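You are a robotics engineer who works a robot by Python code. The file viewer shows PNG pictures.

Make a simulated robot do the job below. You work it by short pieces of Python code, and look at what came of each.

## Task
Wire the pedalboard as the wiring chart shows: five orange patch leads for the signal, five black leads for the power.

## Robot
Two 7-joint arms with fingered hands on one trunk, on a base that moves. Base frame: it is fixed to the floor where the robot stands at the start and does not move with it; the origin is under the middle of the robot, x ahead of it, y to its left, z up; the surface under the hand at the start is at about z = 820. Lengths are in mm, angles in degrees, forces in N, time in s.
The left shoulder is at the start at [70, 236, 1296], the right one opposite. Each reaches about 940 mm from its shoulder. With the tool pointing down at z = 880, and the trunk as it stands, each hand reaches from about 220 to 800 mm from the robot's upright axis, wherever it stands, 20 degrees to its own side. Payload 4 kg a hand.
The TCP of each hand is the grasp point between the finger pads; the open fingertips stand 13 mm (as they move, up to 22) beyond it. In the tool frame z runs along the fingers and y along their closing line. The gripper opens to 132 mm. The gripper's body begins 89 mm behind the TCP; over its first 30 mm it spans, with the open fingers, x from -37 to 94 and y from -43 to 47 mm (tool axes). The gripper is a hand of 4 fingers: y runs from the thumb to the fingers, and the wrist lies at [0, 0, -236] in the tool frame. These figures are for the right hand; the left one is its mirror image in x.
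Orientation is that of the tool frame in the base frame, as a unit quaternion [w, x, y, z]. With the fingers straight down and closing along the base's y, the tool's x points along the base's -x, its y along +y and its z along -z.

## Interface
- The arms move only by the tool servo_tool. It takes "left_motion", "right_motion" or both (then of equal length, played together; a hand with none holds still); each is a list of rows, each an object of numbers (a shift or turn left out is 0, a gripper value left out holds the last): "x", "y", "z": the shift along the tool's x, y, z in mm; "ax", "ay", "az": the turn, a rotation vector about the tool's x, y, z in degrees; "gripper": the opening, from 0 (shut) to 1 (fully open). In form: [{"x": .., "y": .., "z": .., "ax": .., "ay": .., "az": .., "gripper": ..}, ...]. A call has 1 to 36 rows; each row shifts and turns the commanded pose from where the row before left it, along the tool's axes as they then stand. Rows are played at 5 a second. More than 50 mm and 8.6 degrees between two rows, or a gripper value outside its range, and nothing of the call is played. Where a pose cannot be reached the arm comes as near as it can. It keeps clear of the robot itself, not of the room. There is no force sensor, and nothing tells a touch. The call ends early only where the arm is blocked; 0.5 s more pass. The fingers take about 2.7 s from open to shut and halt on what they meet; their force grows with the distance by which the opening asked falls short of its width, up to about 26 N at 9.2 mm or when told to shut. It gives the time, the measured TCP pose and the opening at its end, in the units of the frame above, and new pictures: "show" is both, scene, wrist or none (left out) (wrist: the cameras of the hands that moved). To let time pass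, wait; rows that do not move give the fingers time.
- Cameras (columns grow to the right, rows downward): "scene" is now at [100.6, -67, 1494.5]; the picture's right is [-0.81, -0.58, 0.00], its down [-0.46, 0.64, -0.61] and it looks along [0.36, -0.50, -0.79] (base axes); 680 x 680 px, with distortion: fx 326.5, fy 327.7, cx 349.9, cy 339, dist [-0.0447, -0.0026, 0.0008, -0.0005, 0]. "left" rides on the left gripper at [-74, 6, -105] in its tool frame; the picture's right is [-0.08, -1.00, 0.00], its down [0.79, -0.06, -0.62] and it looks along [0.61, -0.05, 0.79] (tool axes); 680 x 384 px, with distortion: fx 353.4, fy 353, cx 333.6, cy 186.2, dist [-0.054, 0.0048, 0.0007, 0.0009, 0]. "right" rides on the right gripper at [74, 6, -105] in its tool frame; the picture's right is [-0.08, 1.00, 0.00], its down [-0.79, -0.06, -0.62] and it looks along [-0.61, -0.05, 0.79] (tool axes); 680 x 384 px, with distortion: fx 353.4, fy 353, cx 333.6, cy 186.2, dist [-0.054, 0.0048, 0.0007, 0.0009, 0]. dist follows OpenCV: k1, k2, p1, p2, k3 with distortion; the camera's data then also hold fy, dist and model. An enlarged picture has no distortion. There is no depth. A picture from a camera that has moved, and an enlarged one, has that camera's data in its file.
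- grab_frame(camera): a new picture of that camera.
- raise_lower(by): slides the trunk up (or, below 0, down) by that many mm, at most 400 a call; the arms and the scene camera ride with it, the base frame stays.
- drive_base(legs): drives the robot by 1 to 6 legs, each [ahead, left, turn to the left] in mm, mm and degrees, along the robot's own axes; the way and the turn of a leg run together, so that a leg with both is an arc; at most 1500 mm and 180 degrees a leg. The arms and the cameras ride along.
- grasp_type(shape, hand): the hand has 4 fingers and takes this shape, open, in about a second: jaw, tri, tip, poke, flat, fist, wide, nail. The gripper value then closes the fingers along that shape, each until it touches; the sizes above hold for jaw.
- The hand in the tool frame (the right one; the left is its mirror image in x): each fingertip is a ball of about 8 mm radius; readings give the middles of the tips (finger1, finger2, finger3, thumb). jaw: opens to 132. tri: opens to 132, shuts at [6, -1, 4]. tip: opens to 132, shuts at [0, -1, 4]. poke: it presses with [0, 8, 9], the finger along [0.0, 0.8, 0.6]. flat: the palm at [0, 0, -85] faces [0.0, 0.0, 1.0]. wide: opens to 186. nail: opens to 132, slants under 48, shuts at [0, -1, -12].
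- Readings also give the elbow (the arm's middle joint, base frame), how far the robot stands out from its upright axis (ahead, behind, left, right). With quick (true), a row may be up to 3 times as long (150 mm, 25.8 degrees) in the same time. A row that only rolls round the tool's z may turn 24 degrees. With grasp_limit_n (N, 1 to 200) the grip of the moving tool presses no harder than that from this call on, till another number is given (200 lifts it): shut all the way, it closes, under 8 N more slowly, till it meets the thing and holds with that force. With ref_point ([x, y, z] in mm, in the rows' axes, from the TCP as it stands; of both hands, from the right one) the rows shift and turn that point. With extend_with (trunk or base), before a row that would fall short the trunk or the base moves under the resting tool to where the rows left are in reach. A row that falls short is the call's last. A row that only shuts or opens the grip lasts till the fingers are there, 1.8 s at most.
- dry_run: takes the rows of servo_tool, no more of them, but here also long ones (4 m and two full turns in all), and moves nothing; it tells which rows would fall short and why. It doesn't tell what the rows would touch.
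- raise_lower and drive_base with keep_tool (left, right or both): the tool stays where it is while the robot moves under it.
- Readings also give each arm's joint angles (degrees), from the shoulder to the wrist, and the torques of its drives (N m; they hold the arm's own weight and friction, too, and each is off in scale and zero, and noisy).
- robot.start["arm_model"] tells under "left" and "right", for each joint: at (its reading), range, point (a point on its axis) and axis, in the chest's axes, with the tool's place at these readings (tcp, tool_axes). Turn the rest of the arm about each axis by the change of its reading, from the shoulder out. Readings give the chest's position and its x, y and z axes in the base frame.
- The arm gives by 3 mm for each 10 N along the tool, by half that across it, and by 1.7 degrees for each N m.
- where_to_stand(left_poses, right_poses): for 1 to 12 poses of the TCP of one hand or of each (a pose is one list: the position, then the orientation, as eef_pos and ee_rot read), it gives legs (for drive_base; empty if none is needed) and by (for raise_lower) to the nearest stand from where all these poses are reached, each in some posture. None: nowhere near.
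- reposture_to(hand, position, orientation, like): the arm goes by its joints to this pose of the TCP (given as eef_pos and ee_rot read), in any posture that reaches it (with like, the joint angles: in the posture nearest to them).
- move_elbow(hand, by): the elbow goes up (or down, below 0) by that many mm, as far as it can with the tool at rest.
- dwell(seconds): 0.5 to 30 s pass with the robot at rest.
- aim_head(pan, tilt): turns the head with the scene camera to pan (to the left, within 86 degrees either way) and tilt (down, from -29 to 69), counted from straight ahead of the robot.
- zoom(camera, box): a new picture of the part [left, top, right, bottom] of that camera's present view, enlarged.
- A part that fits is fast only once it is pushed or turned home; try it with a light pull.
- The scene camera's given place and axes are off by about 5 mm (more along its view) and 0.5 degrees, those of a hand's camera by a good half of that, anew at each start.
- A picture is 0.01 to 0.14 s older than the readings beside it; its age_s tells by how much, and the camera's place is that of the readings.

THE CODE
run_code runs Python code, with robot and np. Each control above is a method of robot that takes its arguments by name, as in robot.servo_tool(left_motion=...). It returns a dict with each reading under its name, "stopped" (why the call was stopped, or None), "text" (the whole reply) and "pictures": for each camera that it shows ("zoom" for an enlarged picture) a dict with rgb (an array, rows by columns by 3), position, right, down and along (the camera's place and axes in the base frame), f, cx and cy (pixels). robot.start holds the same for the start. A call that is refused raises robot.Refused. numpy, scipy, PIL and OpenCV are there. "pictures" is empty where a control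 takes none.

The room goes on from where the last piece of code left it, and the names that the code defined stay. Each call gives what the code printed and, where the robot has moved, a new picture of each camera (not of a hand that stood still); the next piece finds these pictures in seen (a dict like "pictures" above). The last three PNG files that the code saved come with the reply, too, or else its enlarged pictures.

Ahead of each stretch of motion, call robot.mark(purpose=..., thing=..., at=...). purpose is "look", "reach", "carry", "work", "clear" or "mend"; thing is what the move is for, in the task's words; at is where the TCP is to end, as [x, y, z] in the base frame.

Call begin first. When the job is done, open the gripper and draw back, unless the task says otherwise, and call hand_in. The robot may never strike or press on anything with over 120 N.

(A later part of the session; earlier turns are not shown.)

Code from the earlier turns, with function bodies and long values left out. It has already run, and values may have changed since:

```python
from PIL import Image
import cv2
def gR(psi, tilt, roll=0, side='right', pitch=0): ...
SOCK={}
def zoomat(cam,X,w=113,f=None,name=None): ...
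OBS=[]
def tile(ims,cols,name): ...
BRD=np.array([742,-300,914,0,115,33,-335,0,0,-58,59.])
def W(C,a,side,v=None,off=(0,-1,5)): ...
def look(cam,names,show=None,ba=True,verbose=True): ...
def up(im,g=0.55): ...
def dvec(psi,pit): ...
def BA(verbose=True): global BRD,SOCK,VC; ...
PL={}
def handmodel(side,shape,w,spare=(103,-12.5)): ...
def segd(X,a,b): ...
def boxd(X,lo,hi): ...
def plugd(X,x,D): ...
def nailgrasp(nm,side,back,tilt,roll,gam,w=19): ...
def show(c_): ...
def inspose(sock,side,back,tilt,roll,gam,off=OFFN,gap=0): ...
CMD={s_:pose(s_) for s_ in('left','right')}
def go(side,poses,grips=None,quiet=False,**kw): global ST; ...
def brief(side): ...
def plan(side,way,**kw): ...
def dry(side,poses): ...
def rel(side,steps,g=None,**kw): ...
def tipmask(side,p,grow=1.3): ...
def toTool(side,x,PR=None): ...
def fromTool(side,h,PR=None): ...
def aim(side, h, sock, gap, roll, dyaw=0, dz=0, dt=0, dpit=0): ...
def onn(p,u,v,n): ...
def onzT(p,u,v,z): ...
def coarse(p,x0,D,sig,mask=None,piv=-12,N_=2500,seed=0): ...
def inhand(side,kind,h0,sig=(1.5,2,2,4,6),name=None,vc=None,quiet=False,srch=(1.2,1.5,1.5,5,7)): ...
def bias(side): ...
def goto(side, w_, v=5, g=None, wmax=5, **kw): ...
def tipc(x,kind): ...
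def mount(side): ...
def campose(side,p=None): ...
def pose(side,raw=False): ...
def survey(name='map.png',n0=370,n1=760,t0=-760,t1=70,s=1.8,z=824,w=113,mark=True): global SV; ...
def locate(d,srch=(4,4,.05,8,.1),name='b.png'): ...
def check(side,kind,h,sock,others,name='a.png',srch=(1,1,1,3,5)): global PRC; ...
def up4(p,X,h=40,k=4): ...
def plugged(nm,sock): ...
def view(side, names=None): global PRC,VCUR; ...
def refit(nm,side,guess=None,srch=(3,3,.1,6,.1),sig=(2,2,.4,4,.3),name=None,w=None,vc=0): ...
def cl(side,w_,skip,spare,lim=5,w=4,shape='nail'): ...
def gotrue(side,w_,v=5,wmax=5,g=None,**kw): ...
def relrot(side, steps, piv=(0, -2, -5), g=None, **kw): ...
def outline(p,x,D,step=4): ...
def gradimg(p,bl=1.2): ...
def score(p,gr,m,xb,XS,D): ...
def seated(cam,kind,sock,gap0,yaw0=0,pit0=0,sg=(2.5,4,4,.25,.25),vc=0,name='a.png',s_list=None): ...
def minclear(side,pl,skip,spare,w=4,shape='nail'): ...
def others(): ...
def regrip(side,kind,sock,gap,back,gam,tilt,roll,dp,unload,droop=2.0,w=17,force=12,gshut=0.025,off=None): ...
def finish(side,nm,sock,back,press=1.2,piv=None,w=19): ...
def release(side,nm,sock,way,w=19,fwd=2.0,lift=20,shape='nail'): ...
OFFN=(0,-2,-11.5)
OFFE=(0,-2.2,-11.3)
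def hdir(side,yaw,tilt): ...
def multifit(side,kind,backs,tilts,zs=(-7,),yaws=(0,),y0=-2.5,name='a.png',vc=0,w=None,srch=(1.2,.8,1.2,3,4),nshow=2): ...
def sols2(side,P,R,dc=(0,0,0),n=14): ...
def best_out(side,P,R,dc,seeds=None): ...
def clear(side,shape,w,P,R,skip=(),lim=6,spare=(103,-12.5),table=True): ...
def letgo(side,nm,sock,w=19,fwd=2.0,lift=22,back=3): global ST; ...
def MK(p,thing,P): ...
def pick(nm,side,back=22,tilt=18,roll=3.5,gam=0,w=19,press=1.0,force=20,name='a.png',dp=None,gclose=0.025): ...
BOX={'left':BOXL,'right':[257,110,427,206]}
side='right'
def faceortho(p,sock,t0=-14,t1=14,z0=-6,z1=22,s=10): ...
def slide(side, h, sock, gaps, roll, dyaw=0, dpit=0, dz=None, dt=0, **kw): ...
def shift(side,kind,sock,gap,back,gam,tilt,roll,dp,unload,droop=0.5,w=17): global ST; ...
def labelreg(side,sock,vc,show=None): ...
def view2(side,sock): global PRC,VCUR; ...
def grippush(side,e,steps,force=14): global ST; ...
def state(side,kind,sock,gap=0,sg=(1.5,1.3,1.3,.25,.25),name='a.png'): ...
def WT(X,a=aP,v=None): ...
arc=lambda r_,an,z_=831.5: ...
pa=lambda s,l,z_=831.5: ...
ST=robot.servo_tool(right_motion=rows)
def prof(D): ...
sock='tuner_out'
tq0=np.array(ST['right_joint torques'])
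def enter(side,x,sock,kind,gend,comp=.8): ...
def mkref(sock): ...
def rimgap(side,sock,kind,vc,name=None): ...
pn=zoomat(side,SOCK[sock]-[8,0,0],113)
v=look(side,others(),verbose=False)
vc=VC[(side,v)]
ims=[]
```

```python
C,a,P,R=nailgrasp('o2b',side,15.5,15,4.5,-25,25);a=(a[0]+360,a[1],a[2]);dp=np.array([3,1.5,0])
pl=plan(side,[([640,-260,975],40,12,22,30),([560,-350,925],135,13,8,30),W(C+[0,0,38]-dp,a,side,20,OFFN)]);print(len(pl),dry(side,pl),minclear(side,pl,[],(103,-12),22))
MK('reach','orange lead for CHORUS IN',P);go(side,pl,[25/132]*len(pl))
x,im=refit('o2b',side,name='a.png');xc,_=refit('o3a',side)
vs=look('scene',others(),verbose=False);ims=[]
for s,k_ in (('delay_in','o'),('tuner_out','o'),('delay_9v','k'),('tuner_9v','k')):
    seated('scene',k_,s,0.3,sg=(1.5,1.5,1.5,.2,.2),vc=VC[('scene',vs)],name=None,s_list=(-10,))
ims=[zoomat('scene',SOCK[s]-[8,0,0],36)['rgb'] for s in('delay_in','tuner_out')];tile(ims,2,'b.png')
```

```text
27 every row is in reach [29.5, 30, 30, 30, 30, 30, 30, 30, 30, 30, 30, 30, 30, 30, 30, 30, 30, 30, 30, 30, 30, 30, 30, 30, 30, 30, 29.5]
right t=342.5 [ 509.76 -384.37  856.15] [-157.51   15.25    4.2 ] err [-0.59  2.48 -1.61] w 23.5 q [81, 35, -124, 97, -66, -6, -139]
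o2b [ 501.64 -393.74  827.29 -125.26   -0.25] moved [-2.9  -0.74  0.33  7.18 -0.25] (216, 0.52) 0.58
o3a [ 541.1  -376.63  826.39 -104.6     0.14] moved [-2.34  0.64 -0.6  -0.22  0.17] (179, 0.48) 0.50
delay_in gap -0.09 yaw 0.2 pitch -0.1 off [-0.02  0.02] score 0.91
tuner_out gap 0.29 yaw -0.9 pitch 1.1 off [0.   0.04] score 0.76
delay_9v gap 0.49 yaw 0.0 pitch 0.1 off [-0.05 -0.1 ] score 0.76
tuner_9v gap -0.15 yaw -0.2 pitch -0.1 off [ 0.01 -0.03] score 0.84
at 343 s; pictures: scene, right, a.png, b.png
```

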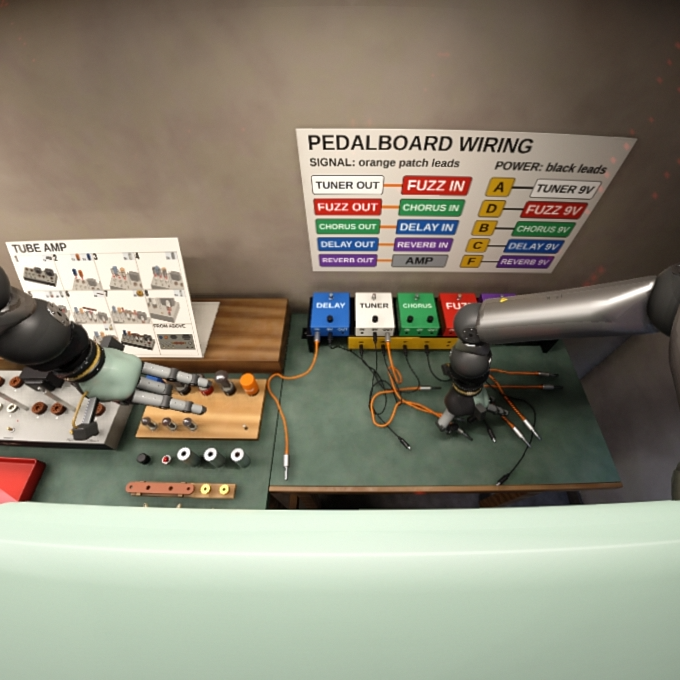

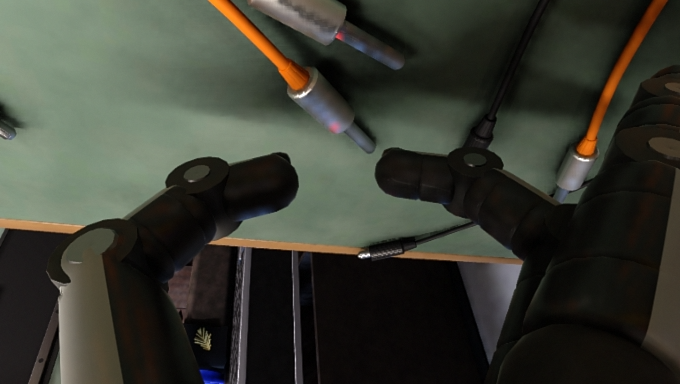

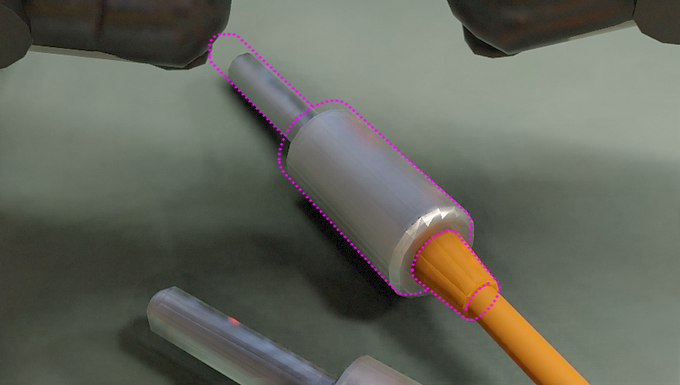

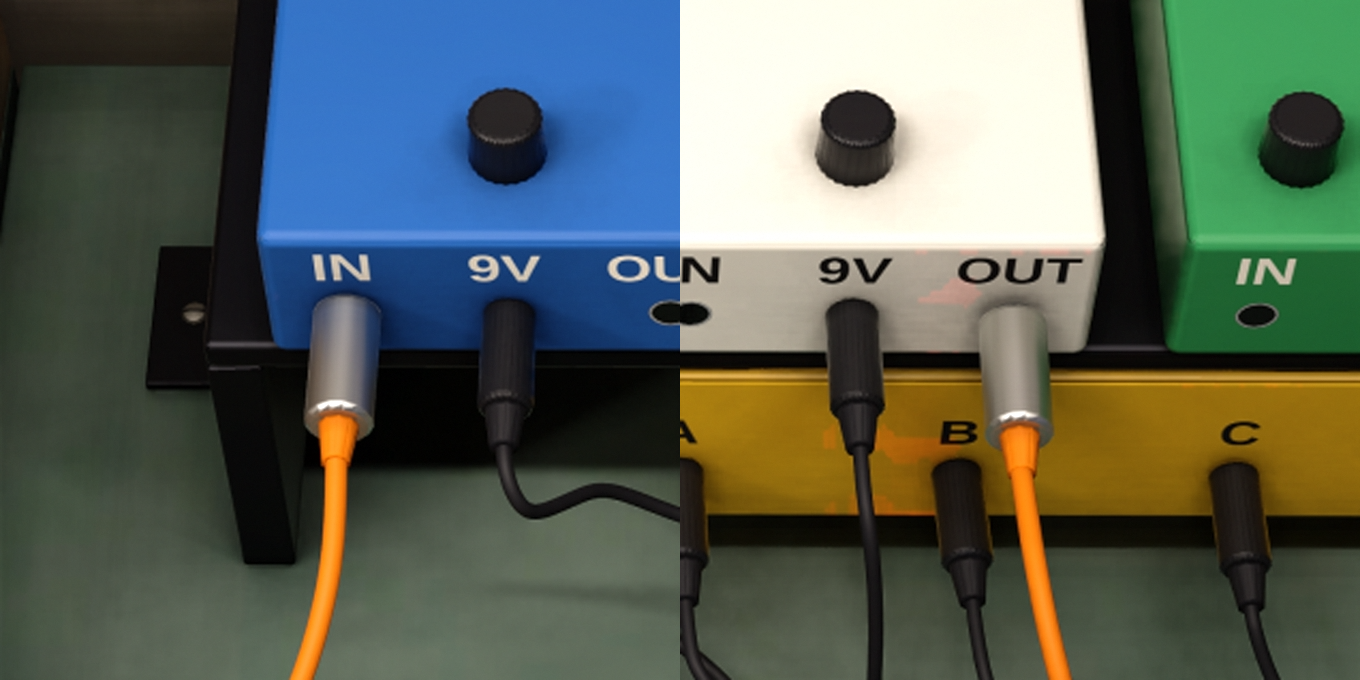

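```python
sock='tuner_out';Cg=SOCK[sock]-(1.4+34.5)*dvec(BRD[3],0);aT=(BRD[3],11,30);dp=np.array([.3,.3,1.0]);wf=W(Cg-dp,aT,side,5,OFFE);Rf=gR(*aT,side)
pl=plan(side,[([560,-350,925],135,13,8,30),([635,-255,965],40,12,24,30),(wf[0]-Rf[:,2]*24-[8,0,0],*aT,20),(wf[0]-Rf[:,2]*8,*aT,10),wf],psi0=202)
print(len(pl),dry(side,pl),minclear(side,pl,['o3b'],(103,-12),19))
MK('mend','orange plug in TUNER OUT',wf[0]);go(side,pl,[19/132]*len(pl))
def aimtail(side,kind,sock,gap,back):
    dp=view2(side,sock);P,R=PRC;pin=P+R@np.array(OFFE)
    x,y,im=seated(side,kind,sock,gap,0,0.5,sg=(1.2,1.5,1.5,.25,.25),vc=VCUR,s_list=(-6,-24) if kind=='k' else (-4,-30))
    e=x[:3]-back*dvec(x[3],x[4])-pin;print('pinch',pin-SOCK[sock],'tail - pinch',e,'in tool',R.T@e);return x,y,e
x,y,e=aimtail(side,'o',sock,1.4,34.5)
```

```text
31 every row is in reach [30, 30, 30, 30, 30, 30, 30, 30, 30, 30, 30, 30, 30, 30, 30, 30, 30, 30, 30, 30, 30, 30, 30, 30, 30, 30, 30, 22.6, 14.3, 9.9, 7.9]
right t=349.1 [ 704.95 -208.73  910.47] [-0.35 11.42 30.31] err [ 1.39 -1.02 -0.89] w 19.1 q [58, 39, -81, 84, -47, -6, 37]
obs 1 label 0.88 (0.0, -0.7) true-cmd [1.07 0.45 0.81]
tuner_out gap 1.18 yaw -1.2 pitch 0.4 off [0.44 0.22] score 0.47
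pinch [-35.22   0.29  -0.22] tail - pinch [-0.45  1.08  0.21] in tool [0.52 1.04 0.27]
at 349 s; pictures: scene, right, a.png
```

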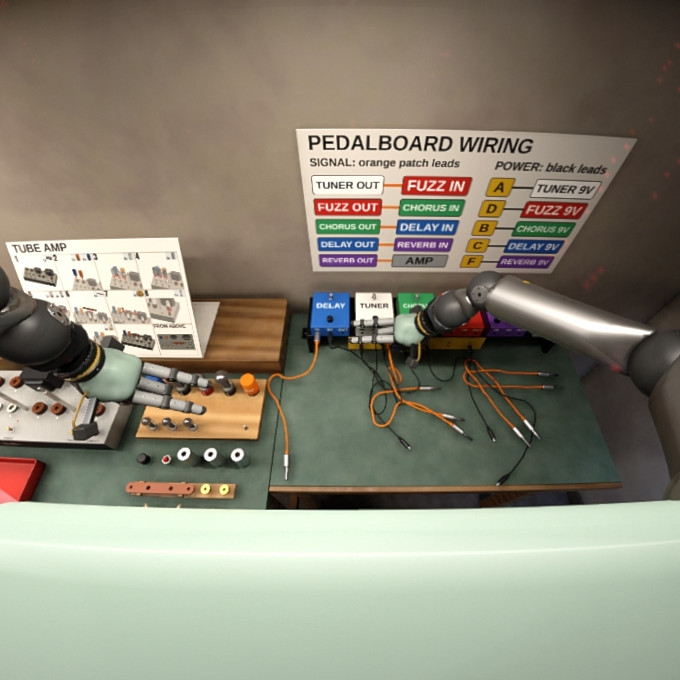

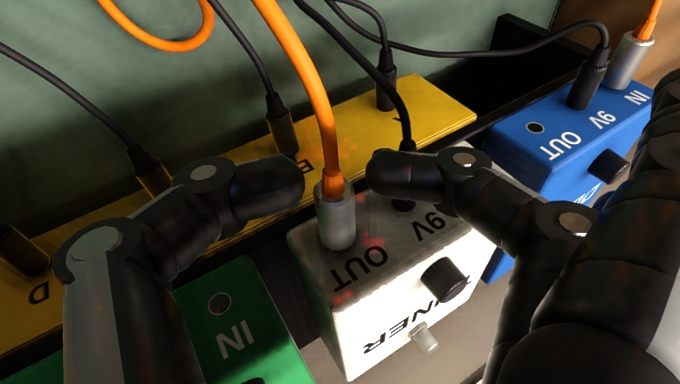

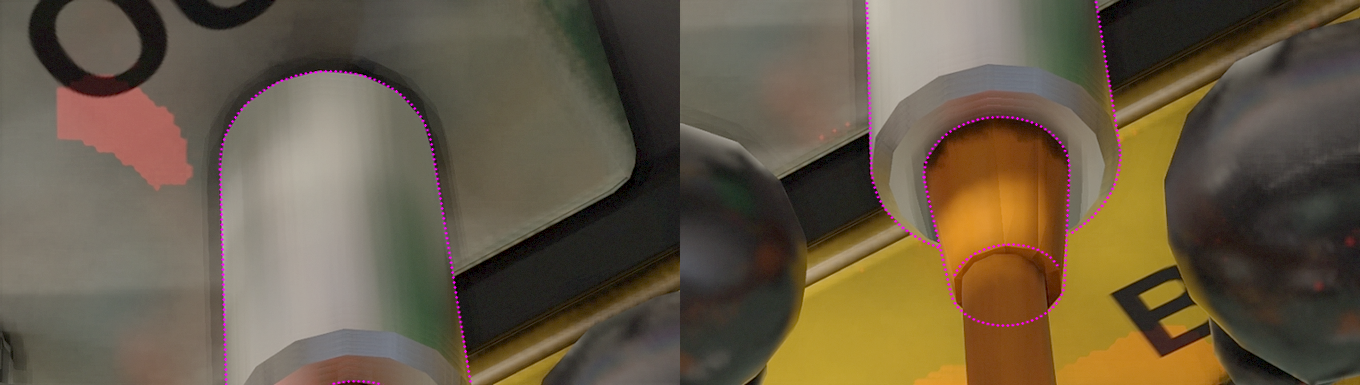

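```python
tq0=np.array(ST['right_joint torques']);Rt=PRC[1]
grippush(side,e-1.3*Rt[:,2],[(2.5,-.6,.6),(2.5,-.4,1.0),(3,0,1.3),(0,-1.8,0),(0,1.8,1.8),(0,1.8,-1.8),(0,-1.8,-1.8),(.5,0,2.0)],force=13)
x,y,im=state(side,'o',sock,gap=.3,sg=(1,.8,.8,.2,.2),name=None)
Image.fromarray(np.hstack([im,cv2.resize(rimgap(side,sock,'o',VCUR),(359,385))])).save('a.png')
```

```text
right t=351.9 [ 706.66 -207.79  913.67] [-0.49 10.77 30.04] err [-4.7   0.47 -2.09] w 3.1 q [59, 38, -81, 83, -48, -5, 36]
push [ 7.71  0.98  4.22 -2.39  2.51 -1.    0.02]
obs 1 label 0.89 (0.0, -0.4) true-cmd [-4.25  0.31 -1.65]
pinch [-32.65  -0.37   1.8 ]
tuner_out gap -1.49 yaw -0.1 pitch -0.6 off [0.2  0.16] score 0.20
at 352 s; pictures: scene, right, a.png
```

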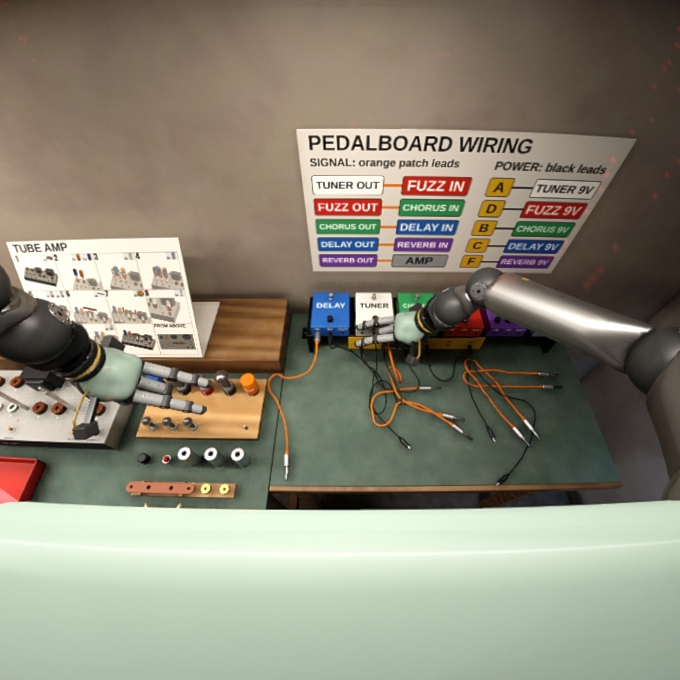

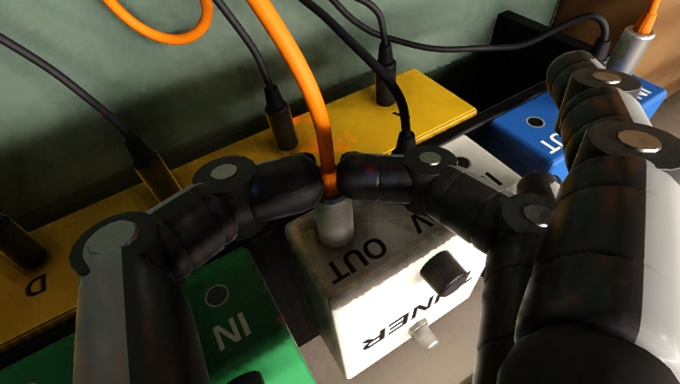

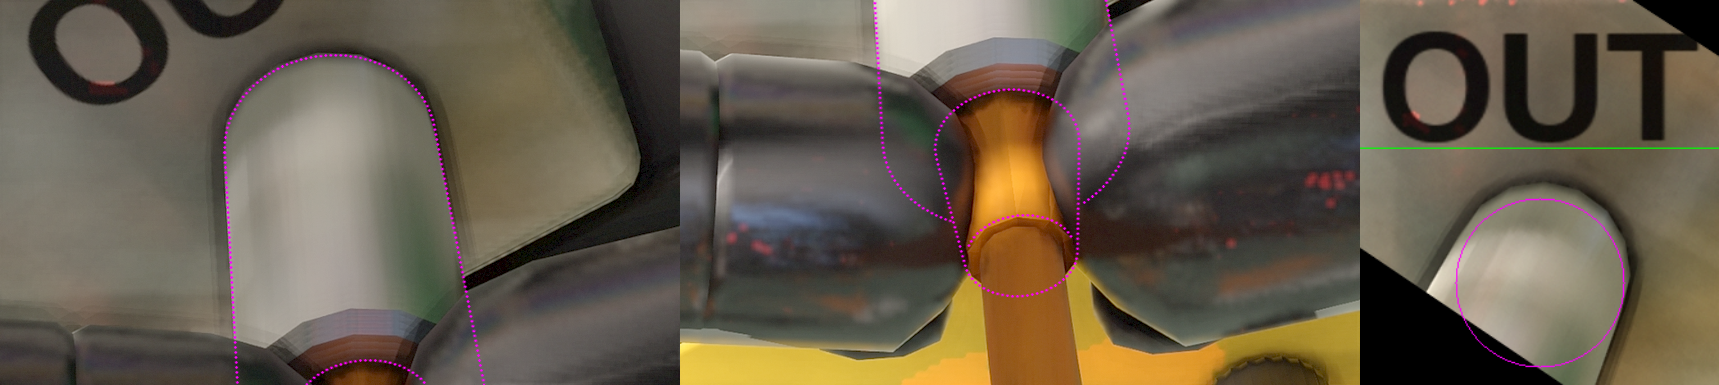

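```python
rel(side,[(-3.2,0,-1.4),(-3.2,0,-1.4)]);print('pull',np.array(ST['right_joint torques'])-tq0)
x,y,im=state(side,'o',sock,gap=-1,sg=(1,.8,.8,.2,.2),name=None)
letgo(side,'o3b','tuner_out',w=18,fwd=1.0,lift=24,back=12)
C,a,P,R=nailgrasp('o2b',side,15.5,15,4.5,-25,25);a=(a[0]+360,a[1],a[2]);dp=np.array([3,2,-1])
pl=plan(side,[([640,-260,975],40,12,22,30),([560,-350,925],135,13,8,30),W(C+[0,0,38]-dp,a,side,20,OFFN)])
MK('reach','orange lead for CHORUS IN',P);go(side,pl,[25/132]*len(pl))
x,im=refit('o2b',side,name='a.png',srch=(3,3,.1,3,.1));xc,_=refit('o3a',side)
ims=[zoomat('scene',SOCK[s]-[8,0,0],36)['rgb'] for s in('delay_in','tuner_out')];tile(ims,2,'b.png')
```

```text
right t=352.7 [ 706.2  -208.81  913.78] [-0.42 11.15 30.14] err [ 1.24 -0.55  0.82] w 2.4 q [58, 38, -81, 84, -47, -6, 37]
pull [ 1.68  0.41  0.47  0.24 -0.04  0.12  0.02]
obs 2 label 0.88 (-2.5, -0.6) true-cmd [-1.14 -2.86  1.44]
pinch [-35.97  -3.61   1.94]
tuner_out gap -2.37 yaw 0.1 pitch -0.4 off [0.03 0.09] score 0.03
right t=354.6 [ 690.33 -221.01  935.02] [-0.27 11.19 30.14] err [ 1.01 -0.99  1.66] w 18.2 q [59, 43, -80, 90, -49, -7, 39]
right t=360.5 [ 511.1  -386.42  860.04] [-157.47   15.02    4.21] err [0.75 0.93 1.28] w 23.1 q [82, 35, -126, 98, -64, -6, -139]
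o2b [ 501.6  -393.9   826.58 -125.6    -0.69] moved [-2.94 -0.9  -0.38  6.84 -0.69] (240, 0.94) 0.61
o3a [ 541.81 -377.43  827.19 -104.5     0.33] moved [-1.63 -0.16  0.2  -0.12  0.36] (177, 0.47) 0.48
at 360 s; pictures: scene, right, a.png, b.png
```

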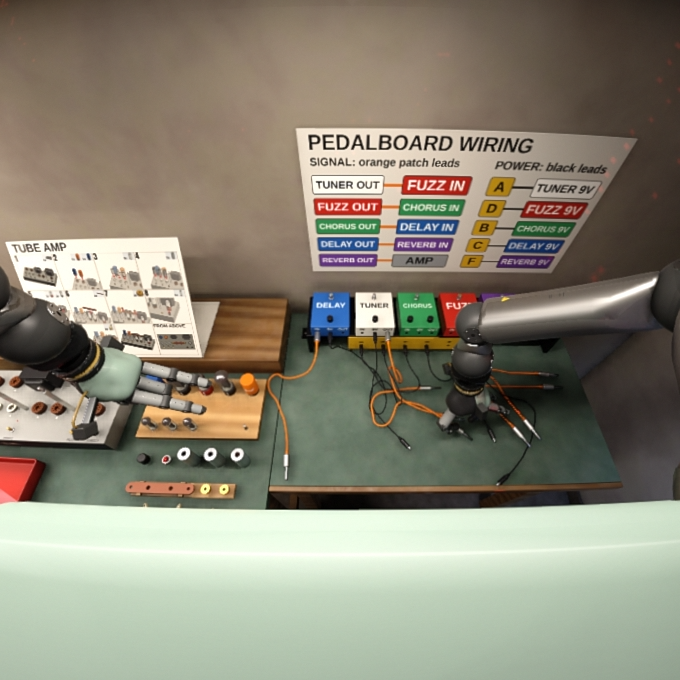

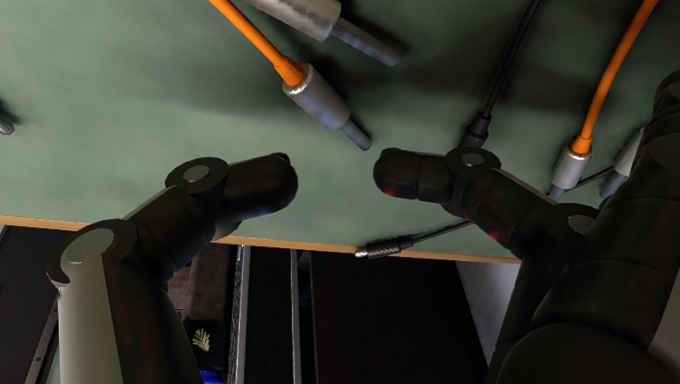

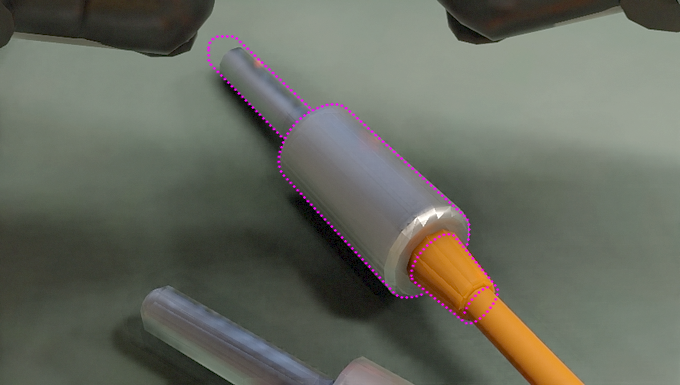

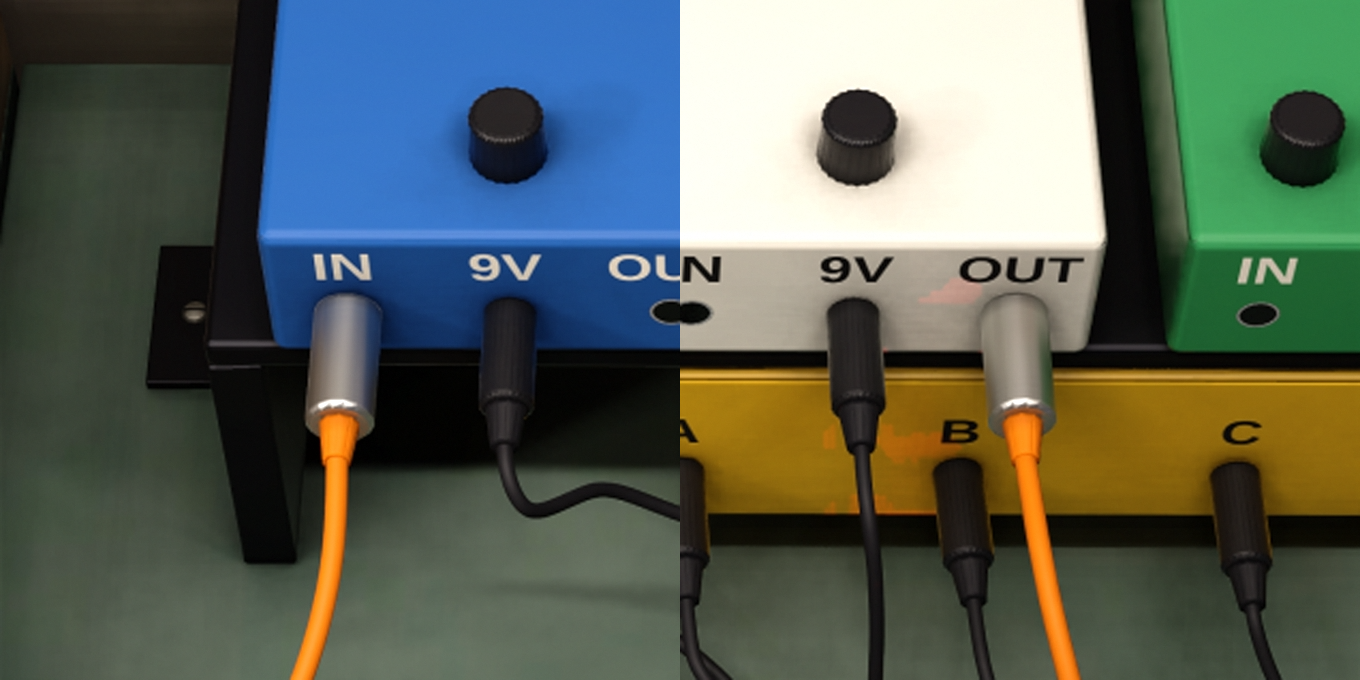

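```python
print(OFFN,OFFE,BOX,BRD)
survey('map.png')
```

```text
(0, -2, -11.5) (0, -2.2, -11.3) {'left': [240, 110, 410, 206], 'right': [245, 122, 415, 218]} [ 737.09 -298.    920.92   -0.32]
at 360 s; pictures: map.png
```

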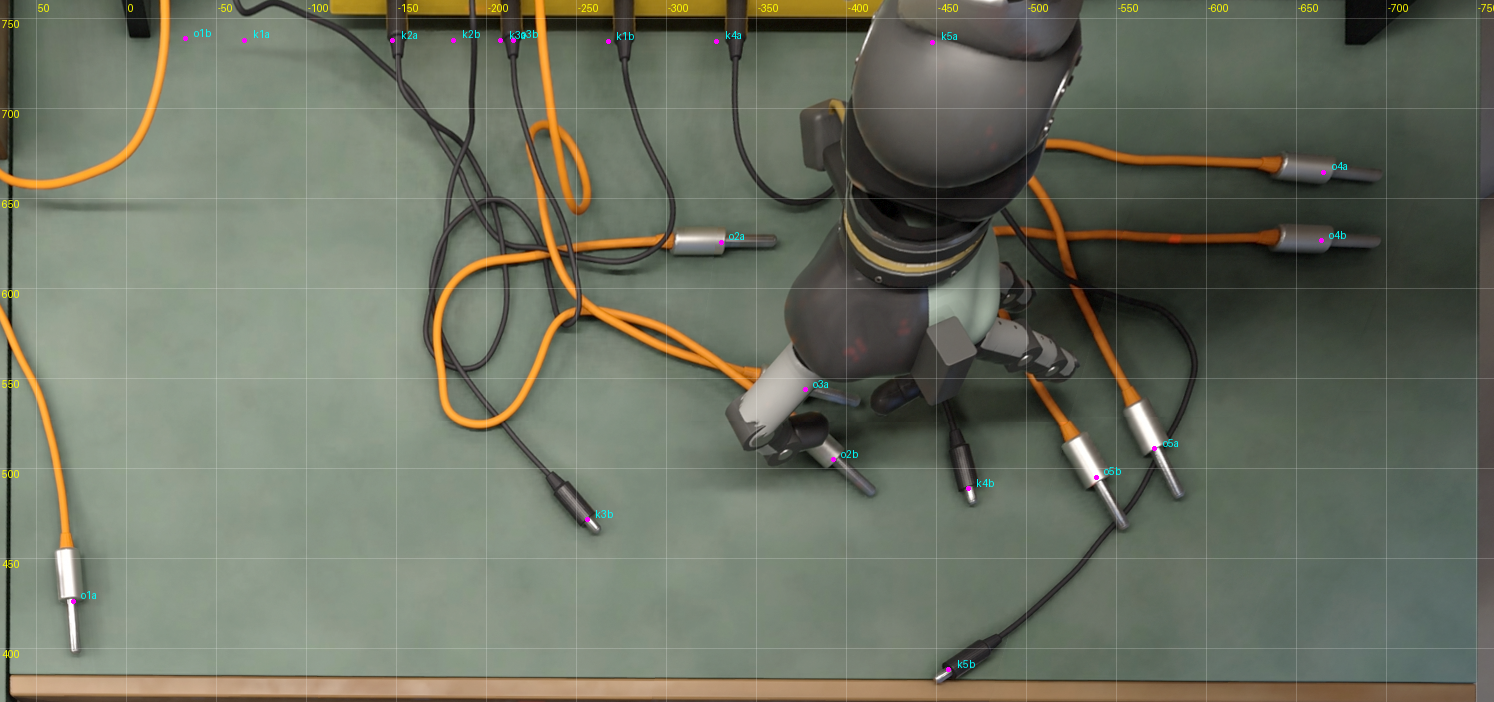

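```python
side='right'
print(x,xc)
x1,im1=refit('o2b',side,guess=(502,-393.9,-128),srch=(3,3,1.5,6,5),sig=(2,2,1.5,4,5))
raw=robot.grab_frame(camera='right')['pictures']['right']['rgb']
Image.fromarray(im1).save('a.png');Image.fromarray(up(raw)).save('b.png')
p=zoomat('scene',np.array([510,-385,827.]),113);Image.fromarray(up(p['rgb'])).save('c.png')
```

```text
[ 501.6  -393.9   826.58 -125.6    -0.69] [ 541.81 -377.43  827.19 -104.5     0.33]
o2b [ 502.85 -392.79  827.4  -128.17   -6.62] moved [ 0.85  1.11  0.4  -0.17 -6.62] (260, 0.46) 0.74
at 360 s; pictures: a.png, b.png, c.png
```

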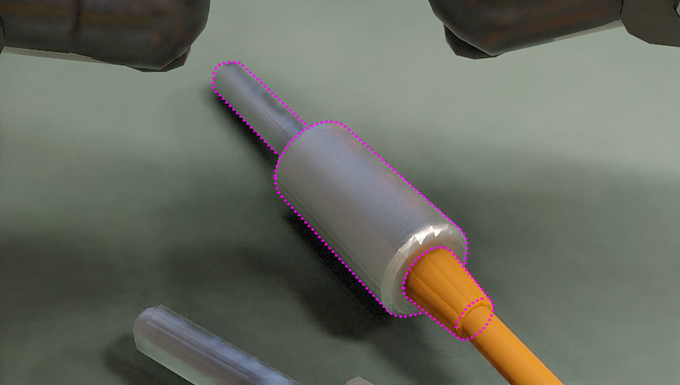

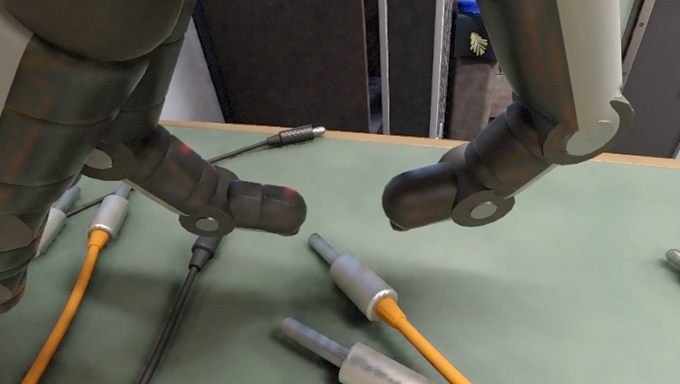

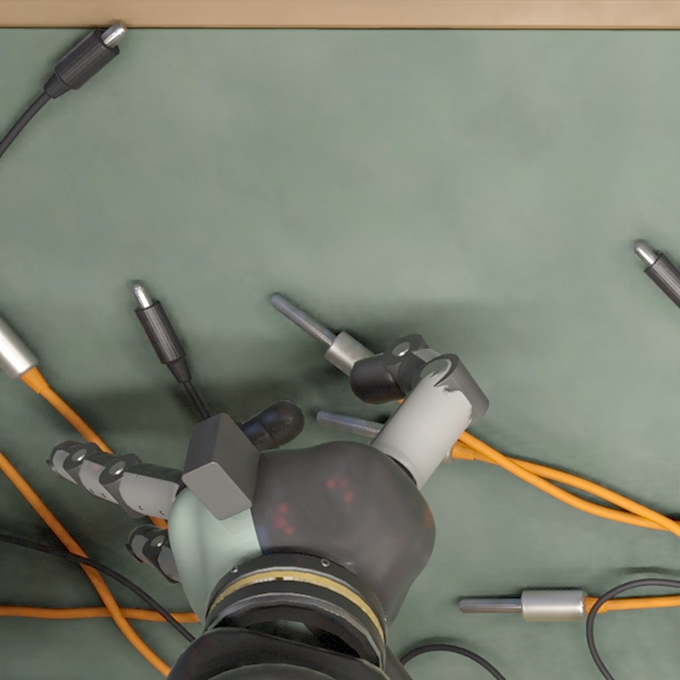

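```python
PL['o2b']=x1;PL['o3a']=np.array(xc)
for back in (13,15.5,18):
  for gam in (-20,-25,-30):
    C,a,P,R=nailgrasp('o2b',side,back,15,4.5,gam,25)
    print(back,gam,a,P,show(clear(side,'nail',25,P,R,lim=5)))
print(CMD[side][0],pose(side)[0])
```

```text
13 -20 (np.float64(-148.17054507651832), 15, 4.5) [ 509.86 -386.58  819.76] {'fdist/o3a': 0.6, 'ftip/o3a': 3.1, 'ttip/o2b': 3.8, 'ftip/mat': 4.2}
13 -25 (np.float64(-153.17054507651832), 15, 4.5) [ 509.52 -386.47  819.76] {'fdist/o3a': 2.7, 'ttip/o2b': 3.0, 'ftip/mat': 4.2, 'ftip/o3a': 4.4}
13 -30 (np.float64(-158.17054507651832), 15, 4.5) [ 509.18 -386.34  819.76] {'ttip/o2b': 2.2, 'ftip/mat': 4.2, 'ftip/o2b': 4.5, 'fdist/o3a': 4.9}
15.5 -20 (np.float64(-148.17054507651832), 15, 4.5) [ 511.41 -384.61  819.76] {'fdist/o3a': -0.8, 'ftip/o3a': 2.1, 'ttip/o2b': 3.8, 'fmid/o3a': 3.9, 'ftip/mat': 4.2}
15.5 -25 (np.float64(-153.17054507651832), 15, 4.5) [ 511.06 -384.51  819.76] {'fdist/o3a': 0.9, 'ttip/o2b': 3.0, 'ftip/o3a': 3.4, 'ftip/mat': 4.2}
15.5 -30 (np.float64(-158.17054507651832), 15, 4.5) [ 510.73 -384.37  819.76] {'ttip/o2b': 2.2, 'fdist/o3a': 3.0, 'ftip/mat': 4.2, 'ftip/o2b': 4.5, 'ftip/o3a': 4.8}
18 -20 (np.float64(-148.17054507651832), 15, 4.5) [ 512.95 -382.64  819.76] {'fdist/o3a': -1.5, 'ftip/o3a': 1.2, 'fmid/o3a': 2.8, 'ttip/o2b': 3.8, 'ftip/mat': 4.2}
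18 -25 (np.float64(-153.17054507651832), 15, 4.5) [ 512.61 -382.54  819.76] {'fdist/o3a': -0.5, 'ftip/o3a': 2.5, 'ttip/o2b': 3.0, 'fmid/o3a': 3.8, 'ftip/mat': 4.2}
18 -30 (np.float64(-158.17054507651832), 15, 4.5) [ 512.27 -382.41  819.76] {'fdist/o3a': 1.3, 'ttip/o2b': 2.2, 'ftip/o3a': 3.9, 'ftip/mat': 4.2, 'ftip/o2b': 4.4}
[ 510.35 -387.35  858.76] [ 511.1  -386.42  860.04]
at 360 s; pictures: none, as the robot has not moved
```

```python
C,a,P,R=nailgrasp('o2b',side,15,15,4.5,-28,25)
MK('reach','orange patch lead plug (for CHORUS IN)',P)
h=pick('o2b',side,back=15,tilt=15,roll=4.5,gam=-28,w=25,force=16)
print(h)
```

```text
right t=362.3 [ 510.69 -382.91  819.47] [-155.99   14.63    4.15] err [0.89 2.85 1.58] w 23.6 q [78, 32, -128, 92, -60, -7, -142]
right t=363.8 [ 512.43 -383.23  819.69] [-156.19   14.57    4.58] err [2.63 2.53 1.8 ] w 13.6 q [78, 32, -128, 92, -61, -7, -142]
right t=365.6 [ 510.67 -384.82  834.2 ] [-156.11   14.88    4.21] err [ 0.87  0.93 -1.69] w 9.7 q [79, 33, -127, 95, -62, -7, -141]
0.608 back 16.1 axis at pinch [-1.93 -7.47] yaw/tilt 11.5 18.1
0.595 back 16.5 axis at pinch [-2.1  -7.16] yaw/tilt 11.8 17.9
0.594 back 15.0 axis at pinch [-1.66 -8.67] yaw/tilt 11.4 19.0
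0.553 back 15.4 axis at pinch [-1.63 -8.26] yaw/tilt 11.9 17.6
0.361 back 14.9 axis at pinch [-2.46 -9.02] yaw/tilt 8.2 19.2
in hand [-14.55   1.41  -3.18] yaw/tilt 11.7 18.7 world [ 498.93 -391.02  841.09 -144.13   -2.86] (443, 0.51) score 0.60
(array([-14.55,   1.41,  -3.18]), array([-0.93,  0.2 ,  0.31]))
at 366 s; pictures: scene, right, a.png
```

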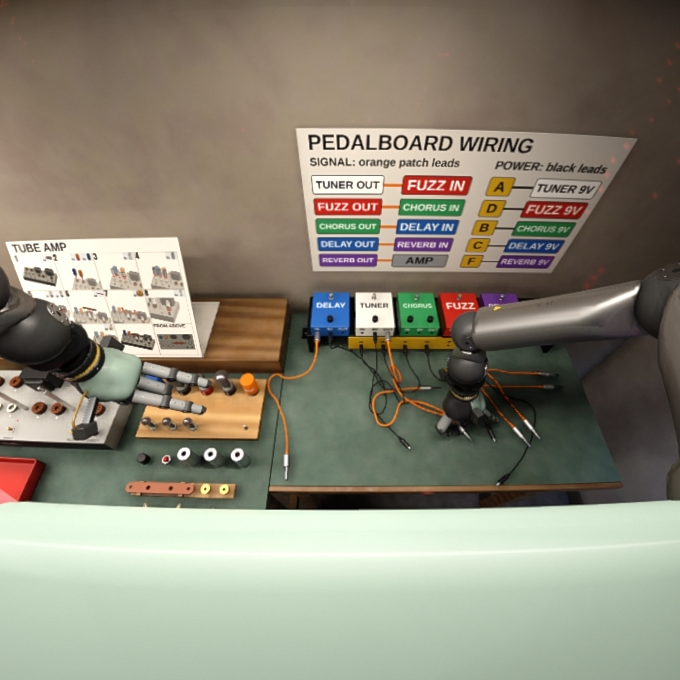

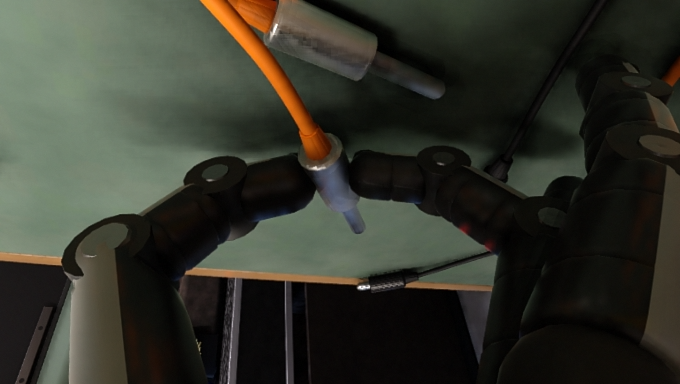

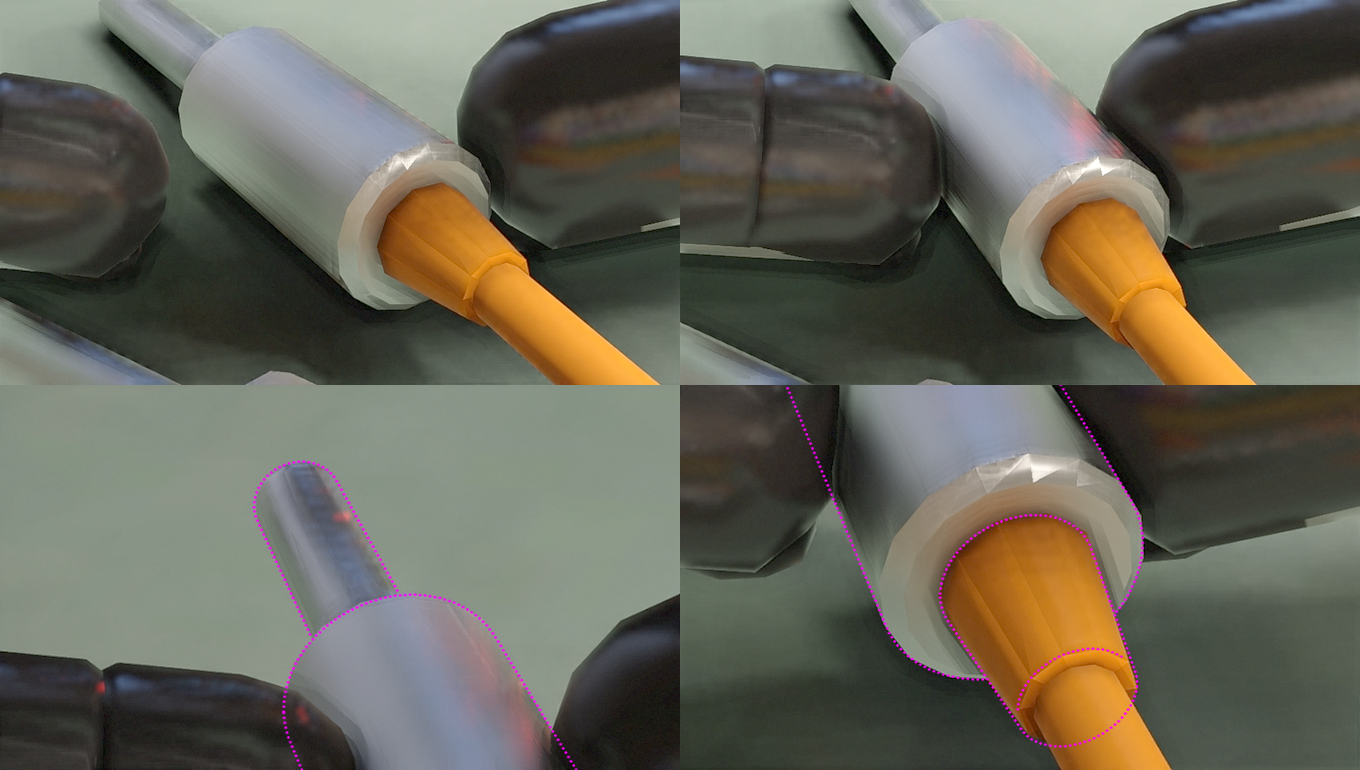

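```python
a1=zoomat('scene',np.array([605,-225,825.]),70);a2=zoomat('scene',np.array([570,-305,825.]),70)
Image.fromarray(np.hstack([up(a1['rgb'],.7),up(a2['rgb'],.7)])).save('a.png')
w_=aim(side,h,'chorus_in',40,30);print(w_)
print(cl(side,w_,('o2b',),(103,-12.5),lim=12,w=12))
```

```text
(array([ 684.52, -259.75,  914.93]), np.float64(-13.877932644118294), np.float64(11.804938890584706), 30)
{}
at 366 s; pictures: a.png
```

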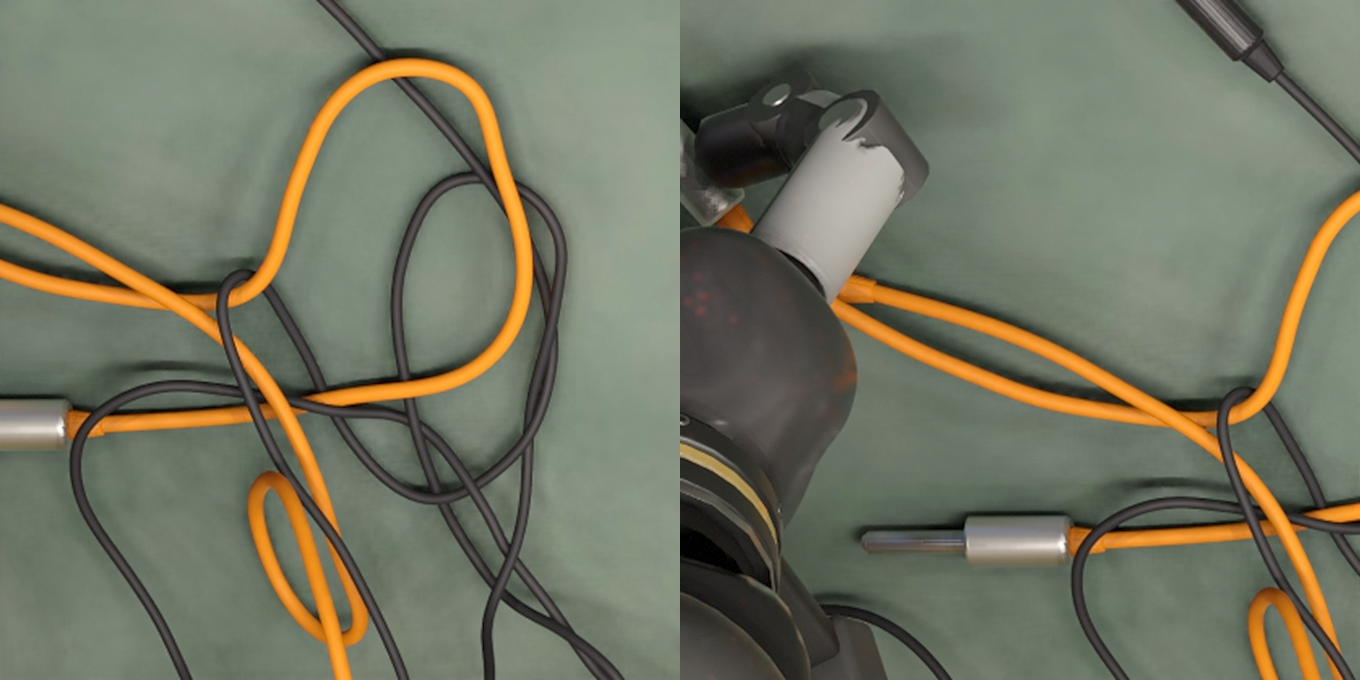

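```python
h_=(h[0],hdir(side,9,16))
w_=aim(side,h_,'chorus_in',41,30);print(w_)
way=[([525,-368,872],198,15,5,14),([565,-320,925],140,15,8,25),([615,-280,935],55,14,18,25),(w_[0]+[-18,0,3],w_[1]+6,w_[2],28,20),(*w_,8)]
pl=plan(side,way,psi0=204);print(len(pl),minclear(side,pl,('o2b',),(103,-12.5),w=12));print(dry(side,pl[:36]))
```

```text
(array([ 683.13, -260.56,  915.15]), np.float64(-10.723294474923405), np.float64(10.753355523538529), 30)
32 [20.8, 29.6, 30, 30, 30, 30, 30, 30, 30, 30, 30, 30, 30, 30, 30, 30, 30, 30, 30, 30, 30, 30, 30, 30, 30, 30, 30, 30, 30, 30, 30.0, 27.8]
every row is in reach
at 366 s; pictures: scene
```

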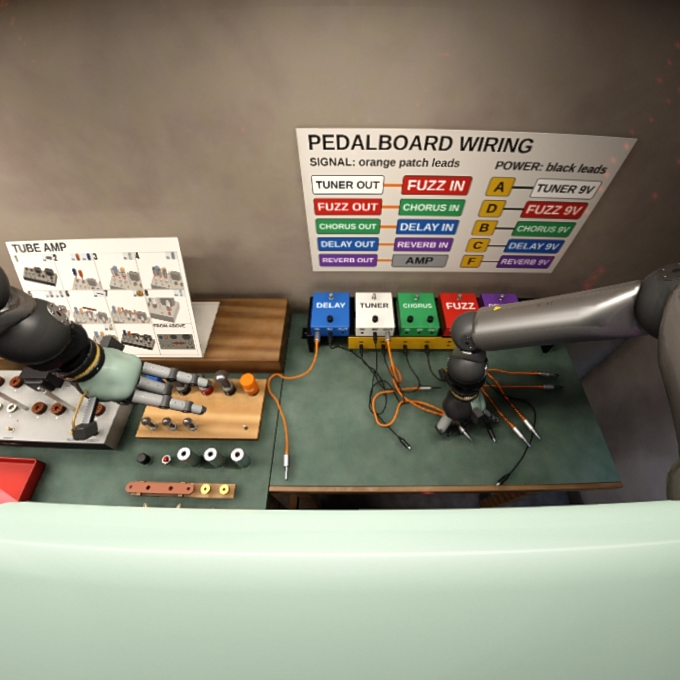

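```python
MK('carry','orange patch lead plug to CHORUS IN',aim(side,h_,'chorus_in',14,30)[0])
go(side,pl)
h=multifit(side,'o',(15,18),(12,17),(-7.5,),(3,10),name=None)
h,x=check(side,'o',h,'chorus_in',others())
```

```text
right t=372.5 [ 682.98 -259.83  915.96] [-10.64  10.78  30.31] err [-0.15  0.72  0.81] w 7.9 q [54, 48, -79, 94, -44, -11, 44]
0.618 back 16.1 axis at pinch [-1.75 -6.66] yaw/tilt 8.7 15.8
0.617 back 15.8 axis at pinch [-1.73 -6.86] yaw/tilt 8.7 15.9
0.616 back 16.0 axis at pinch [-1.75 -6.82] yaw/tilt 8.6 15.9
0.613 back 15.6 axis at pinch [-1.67 -7.27] yaw/tilt 8.9 16.1
0.611 back 16.2 axis at pinch [-1.83 -6.54] yaw/tilt 8.8 15.8
h [-14.92   0.71  -2.91] yaw/tilt 8.6 15.9 | tip [-10.5    0.55  -0.13] front [-39.9   0.7  -0.1] yaw,pitch -0.3 -0.1 obs 4 true-cmd [0.75 1.27 0.4 ]
at 372 s; pictures: scene, right, a.png
```

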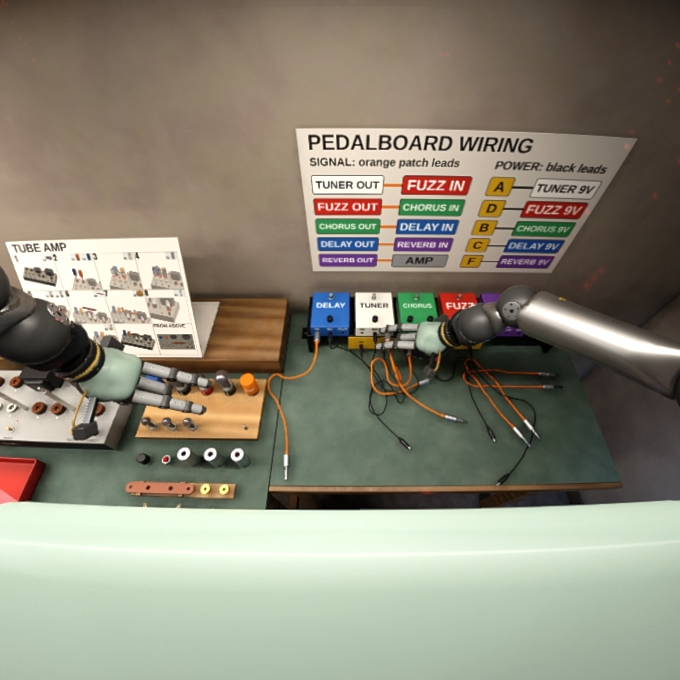

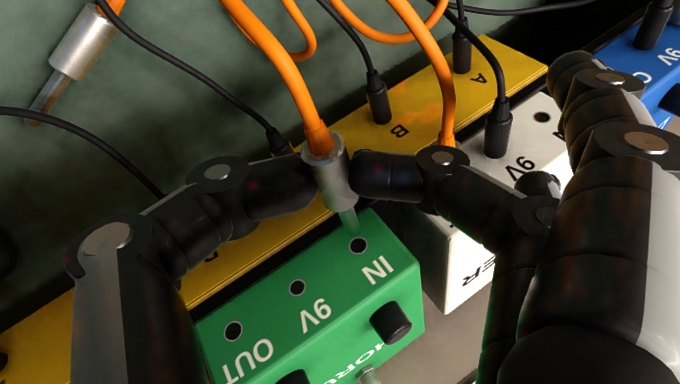

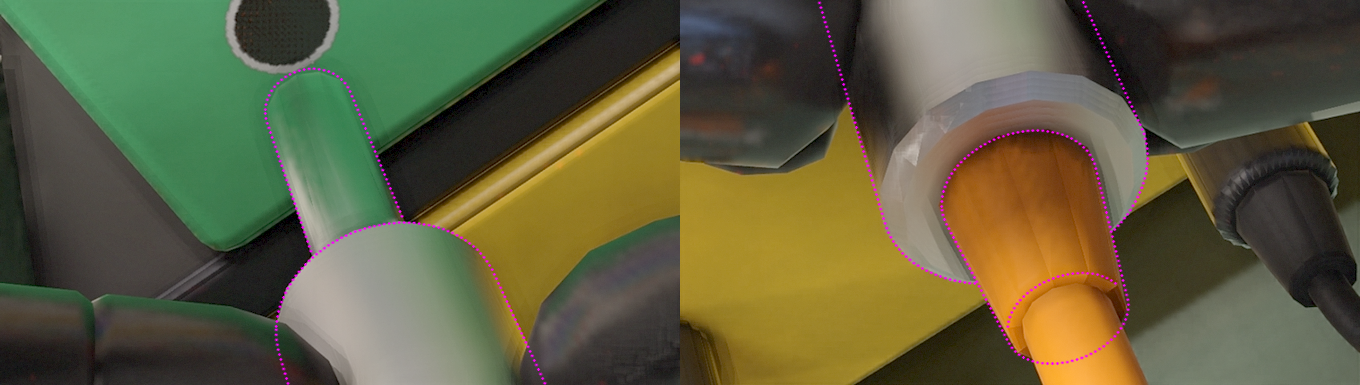

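```python
for g_ in (32,20,14,7.5): print(g_,cl(side,aim(side,h,'chorus_in',g_,30),('o2b',),(103,-12.5),lim=10,w=12))
gotrue(side,aim(side,h,'chorus_in',32,30))
h,x=check(side,'o',h,'chorus_in',others());tq0=np.array(ST[side+'_joint torques'])
```

```text
32 {}
20 {}
14 {}
7.5 {}
right t=373.3 [ 690.71 -262.33  916.14] [-10.57  10.84  30.28] err [-0.29 -0.94  0.92] w 7.9 q [55, 47, -79, 92, -44, -10, 44]
h [-14.76   0.63  -2.93] yaw/tilt 8.5 16.1 | tip [-2.71 -0.74  1.07] front [-32.1   -0.65   1.16] yaw,pitch -0.2 -0.2 obs 5 true-cmd [0.76 0.75 1.58]
at 373 s; pictures: scene, right, a.png
```

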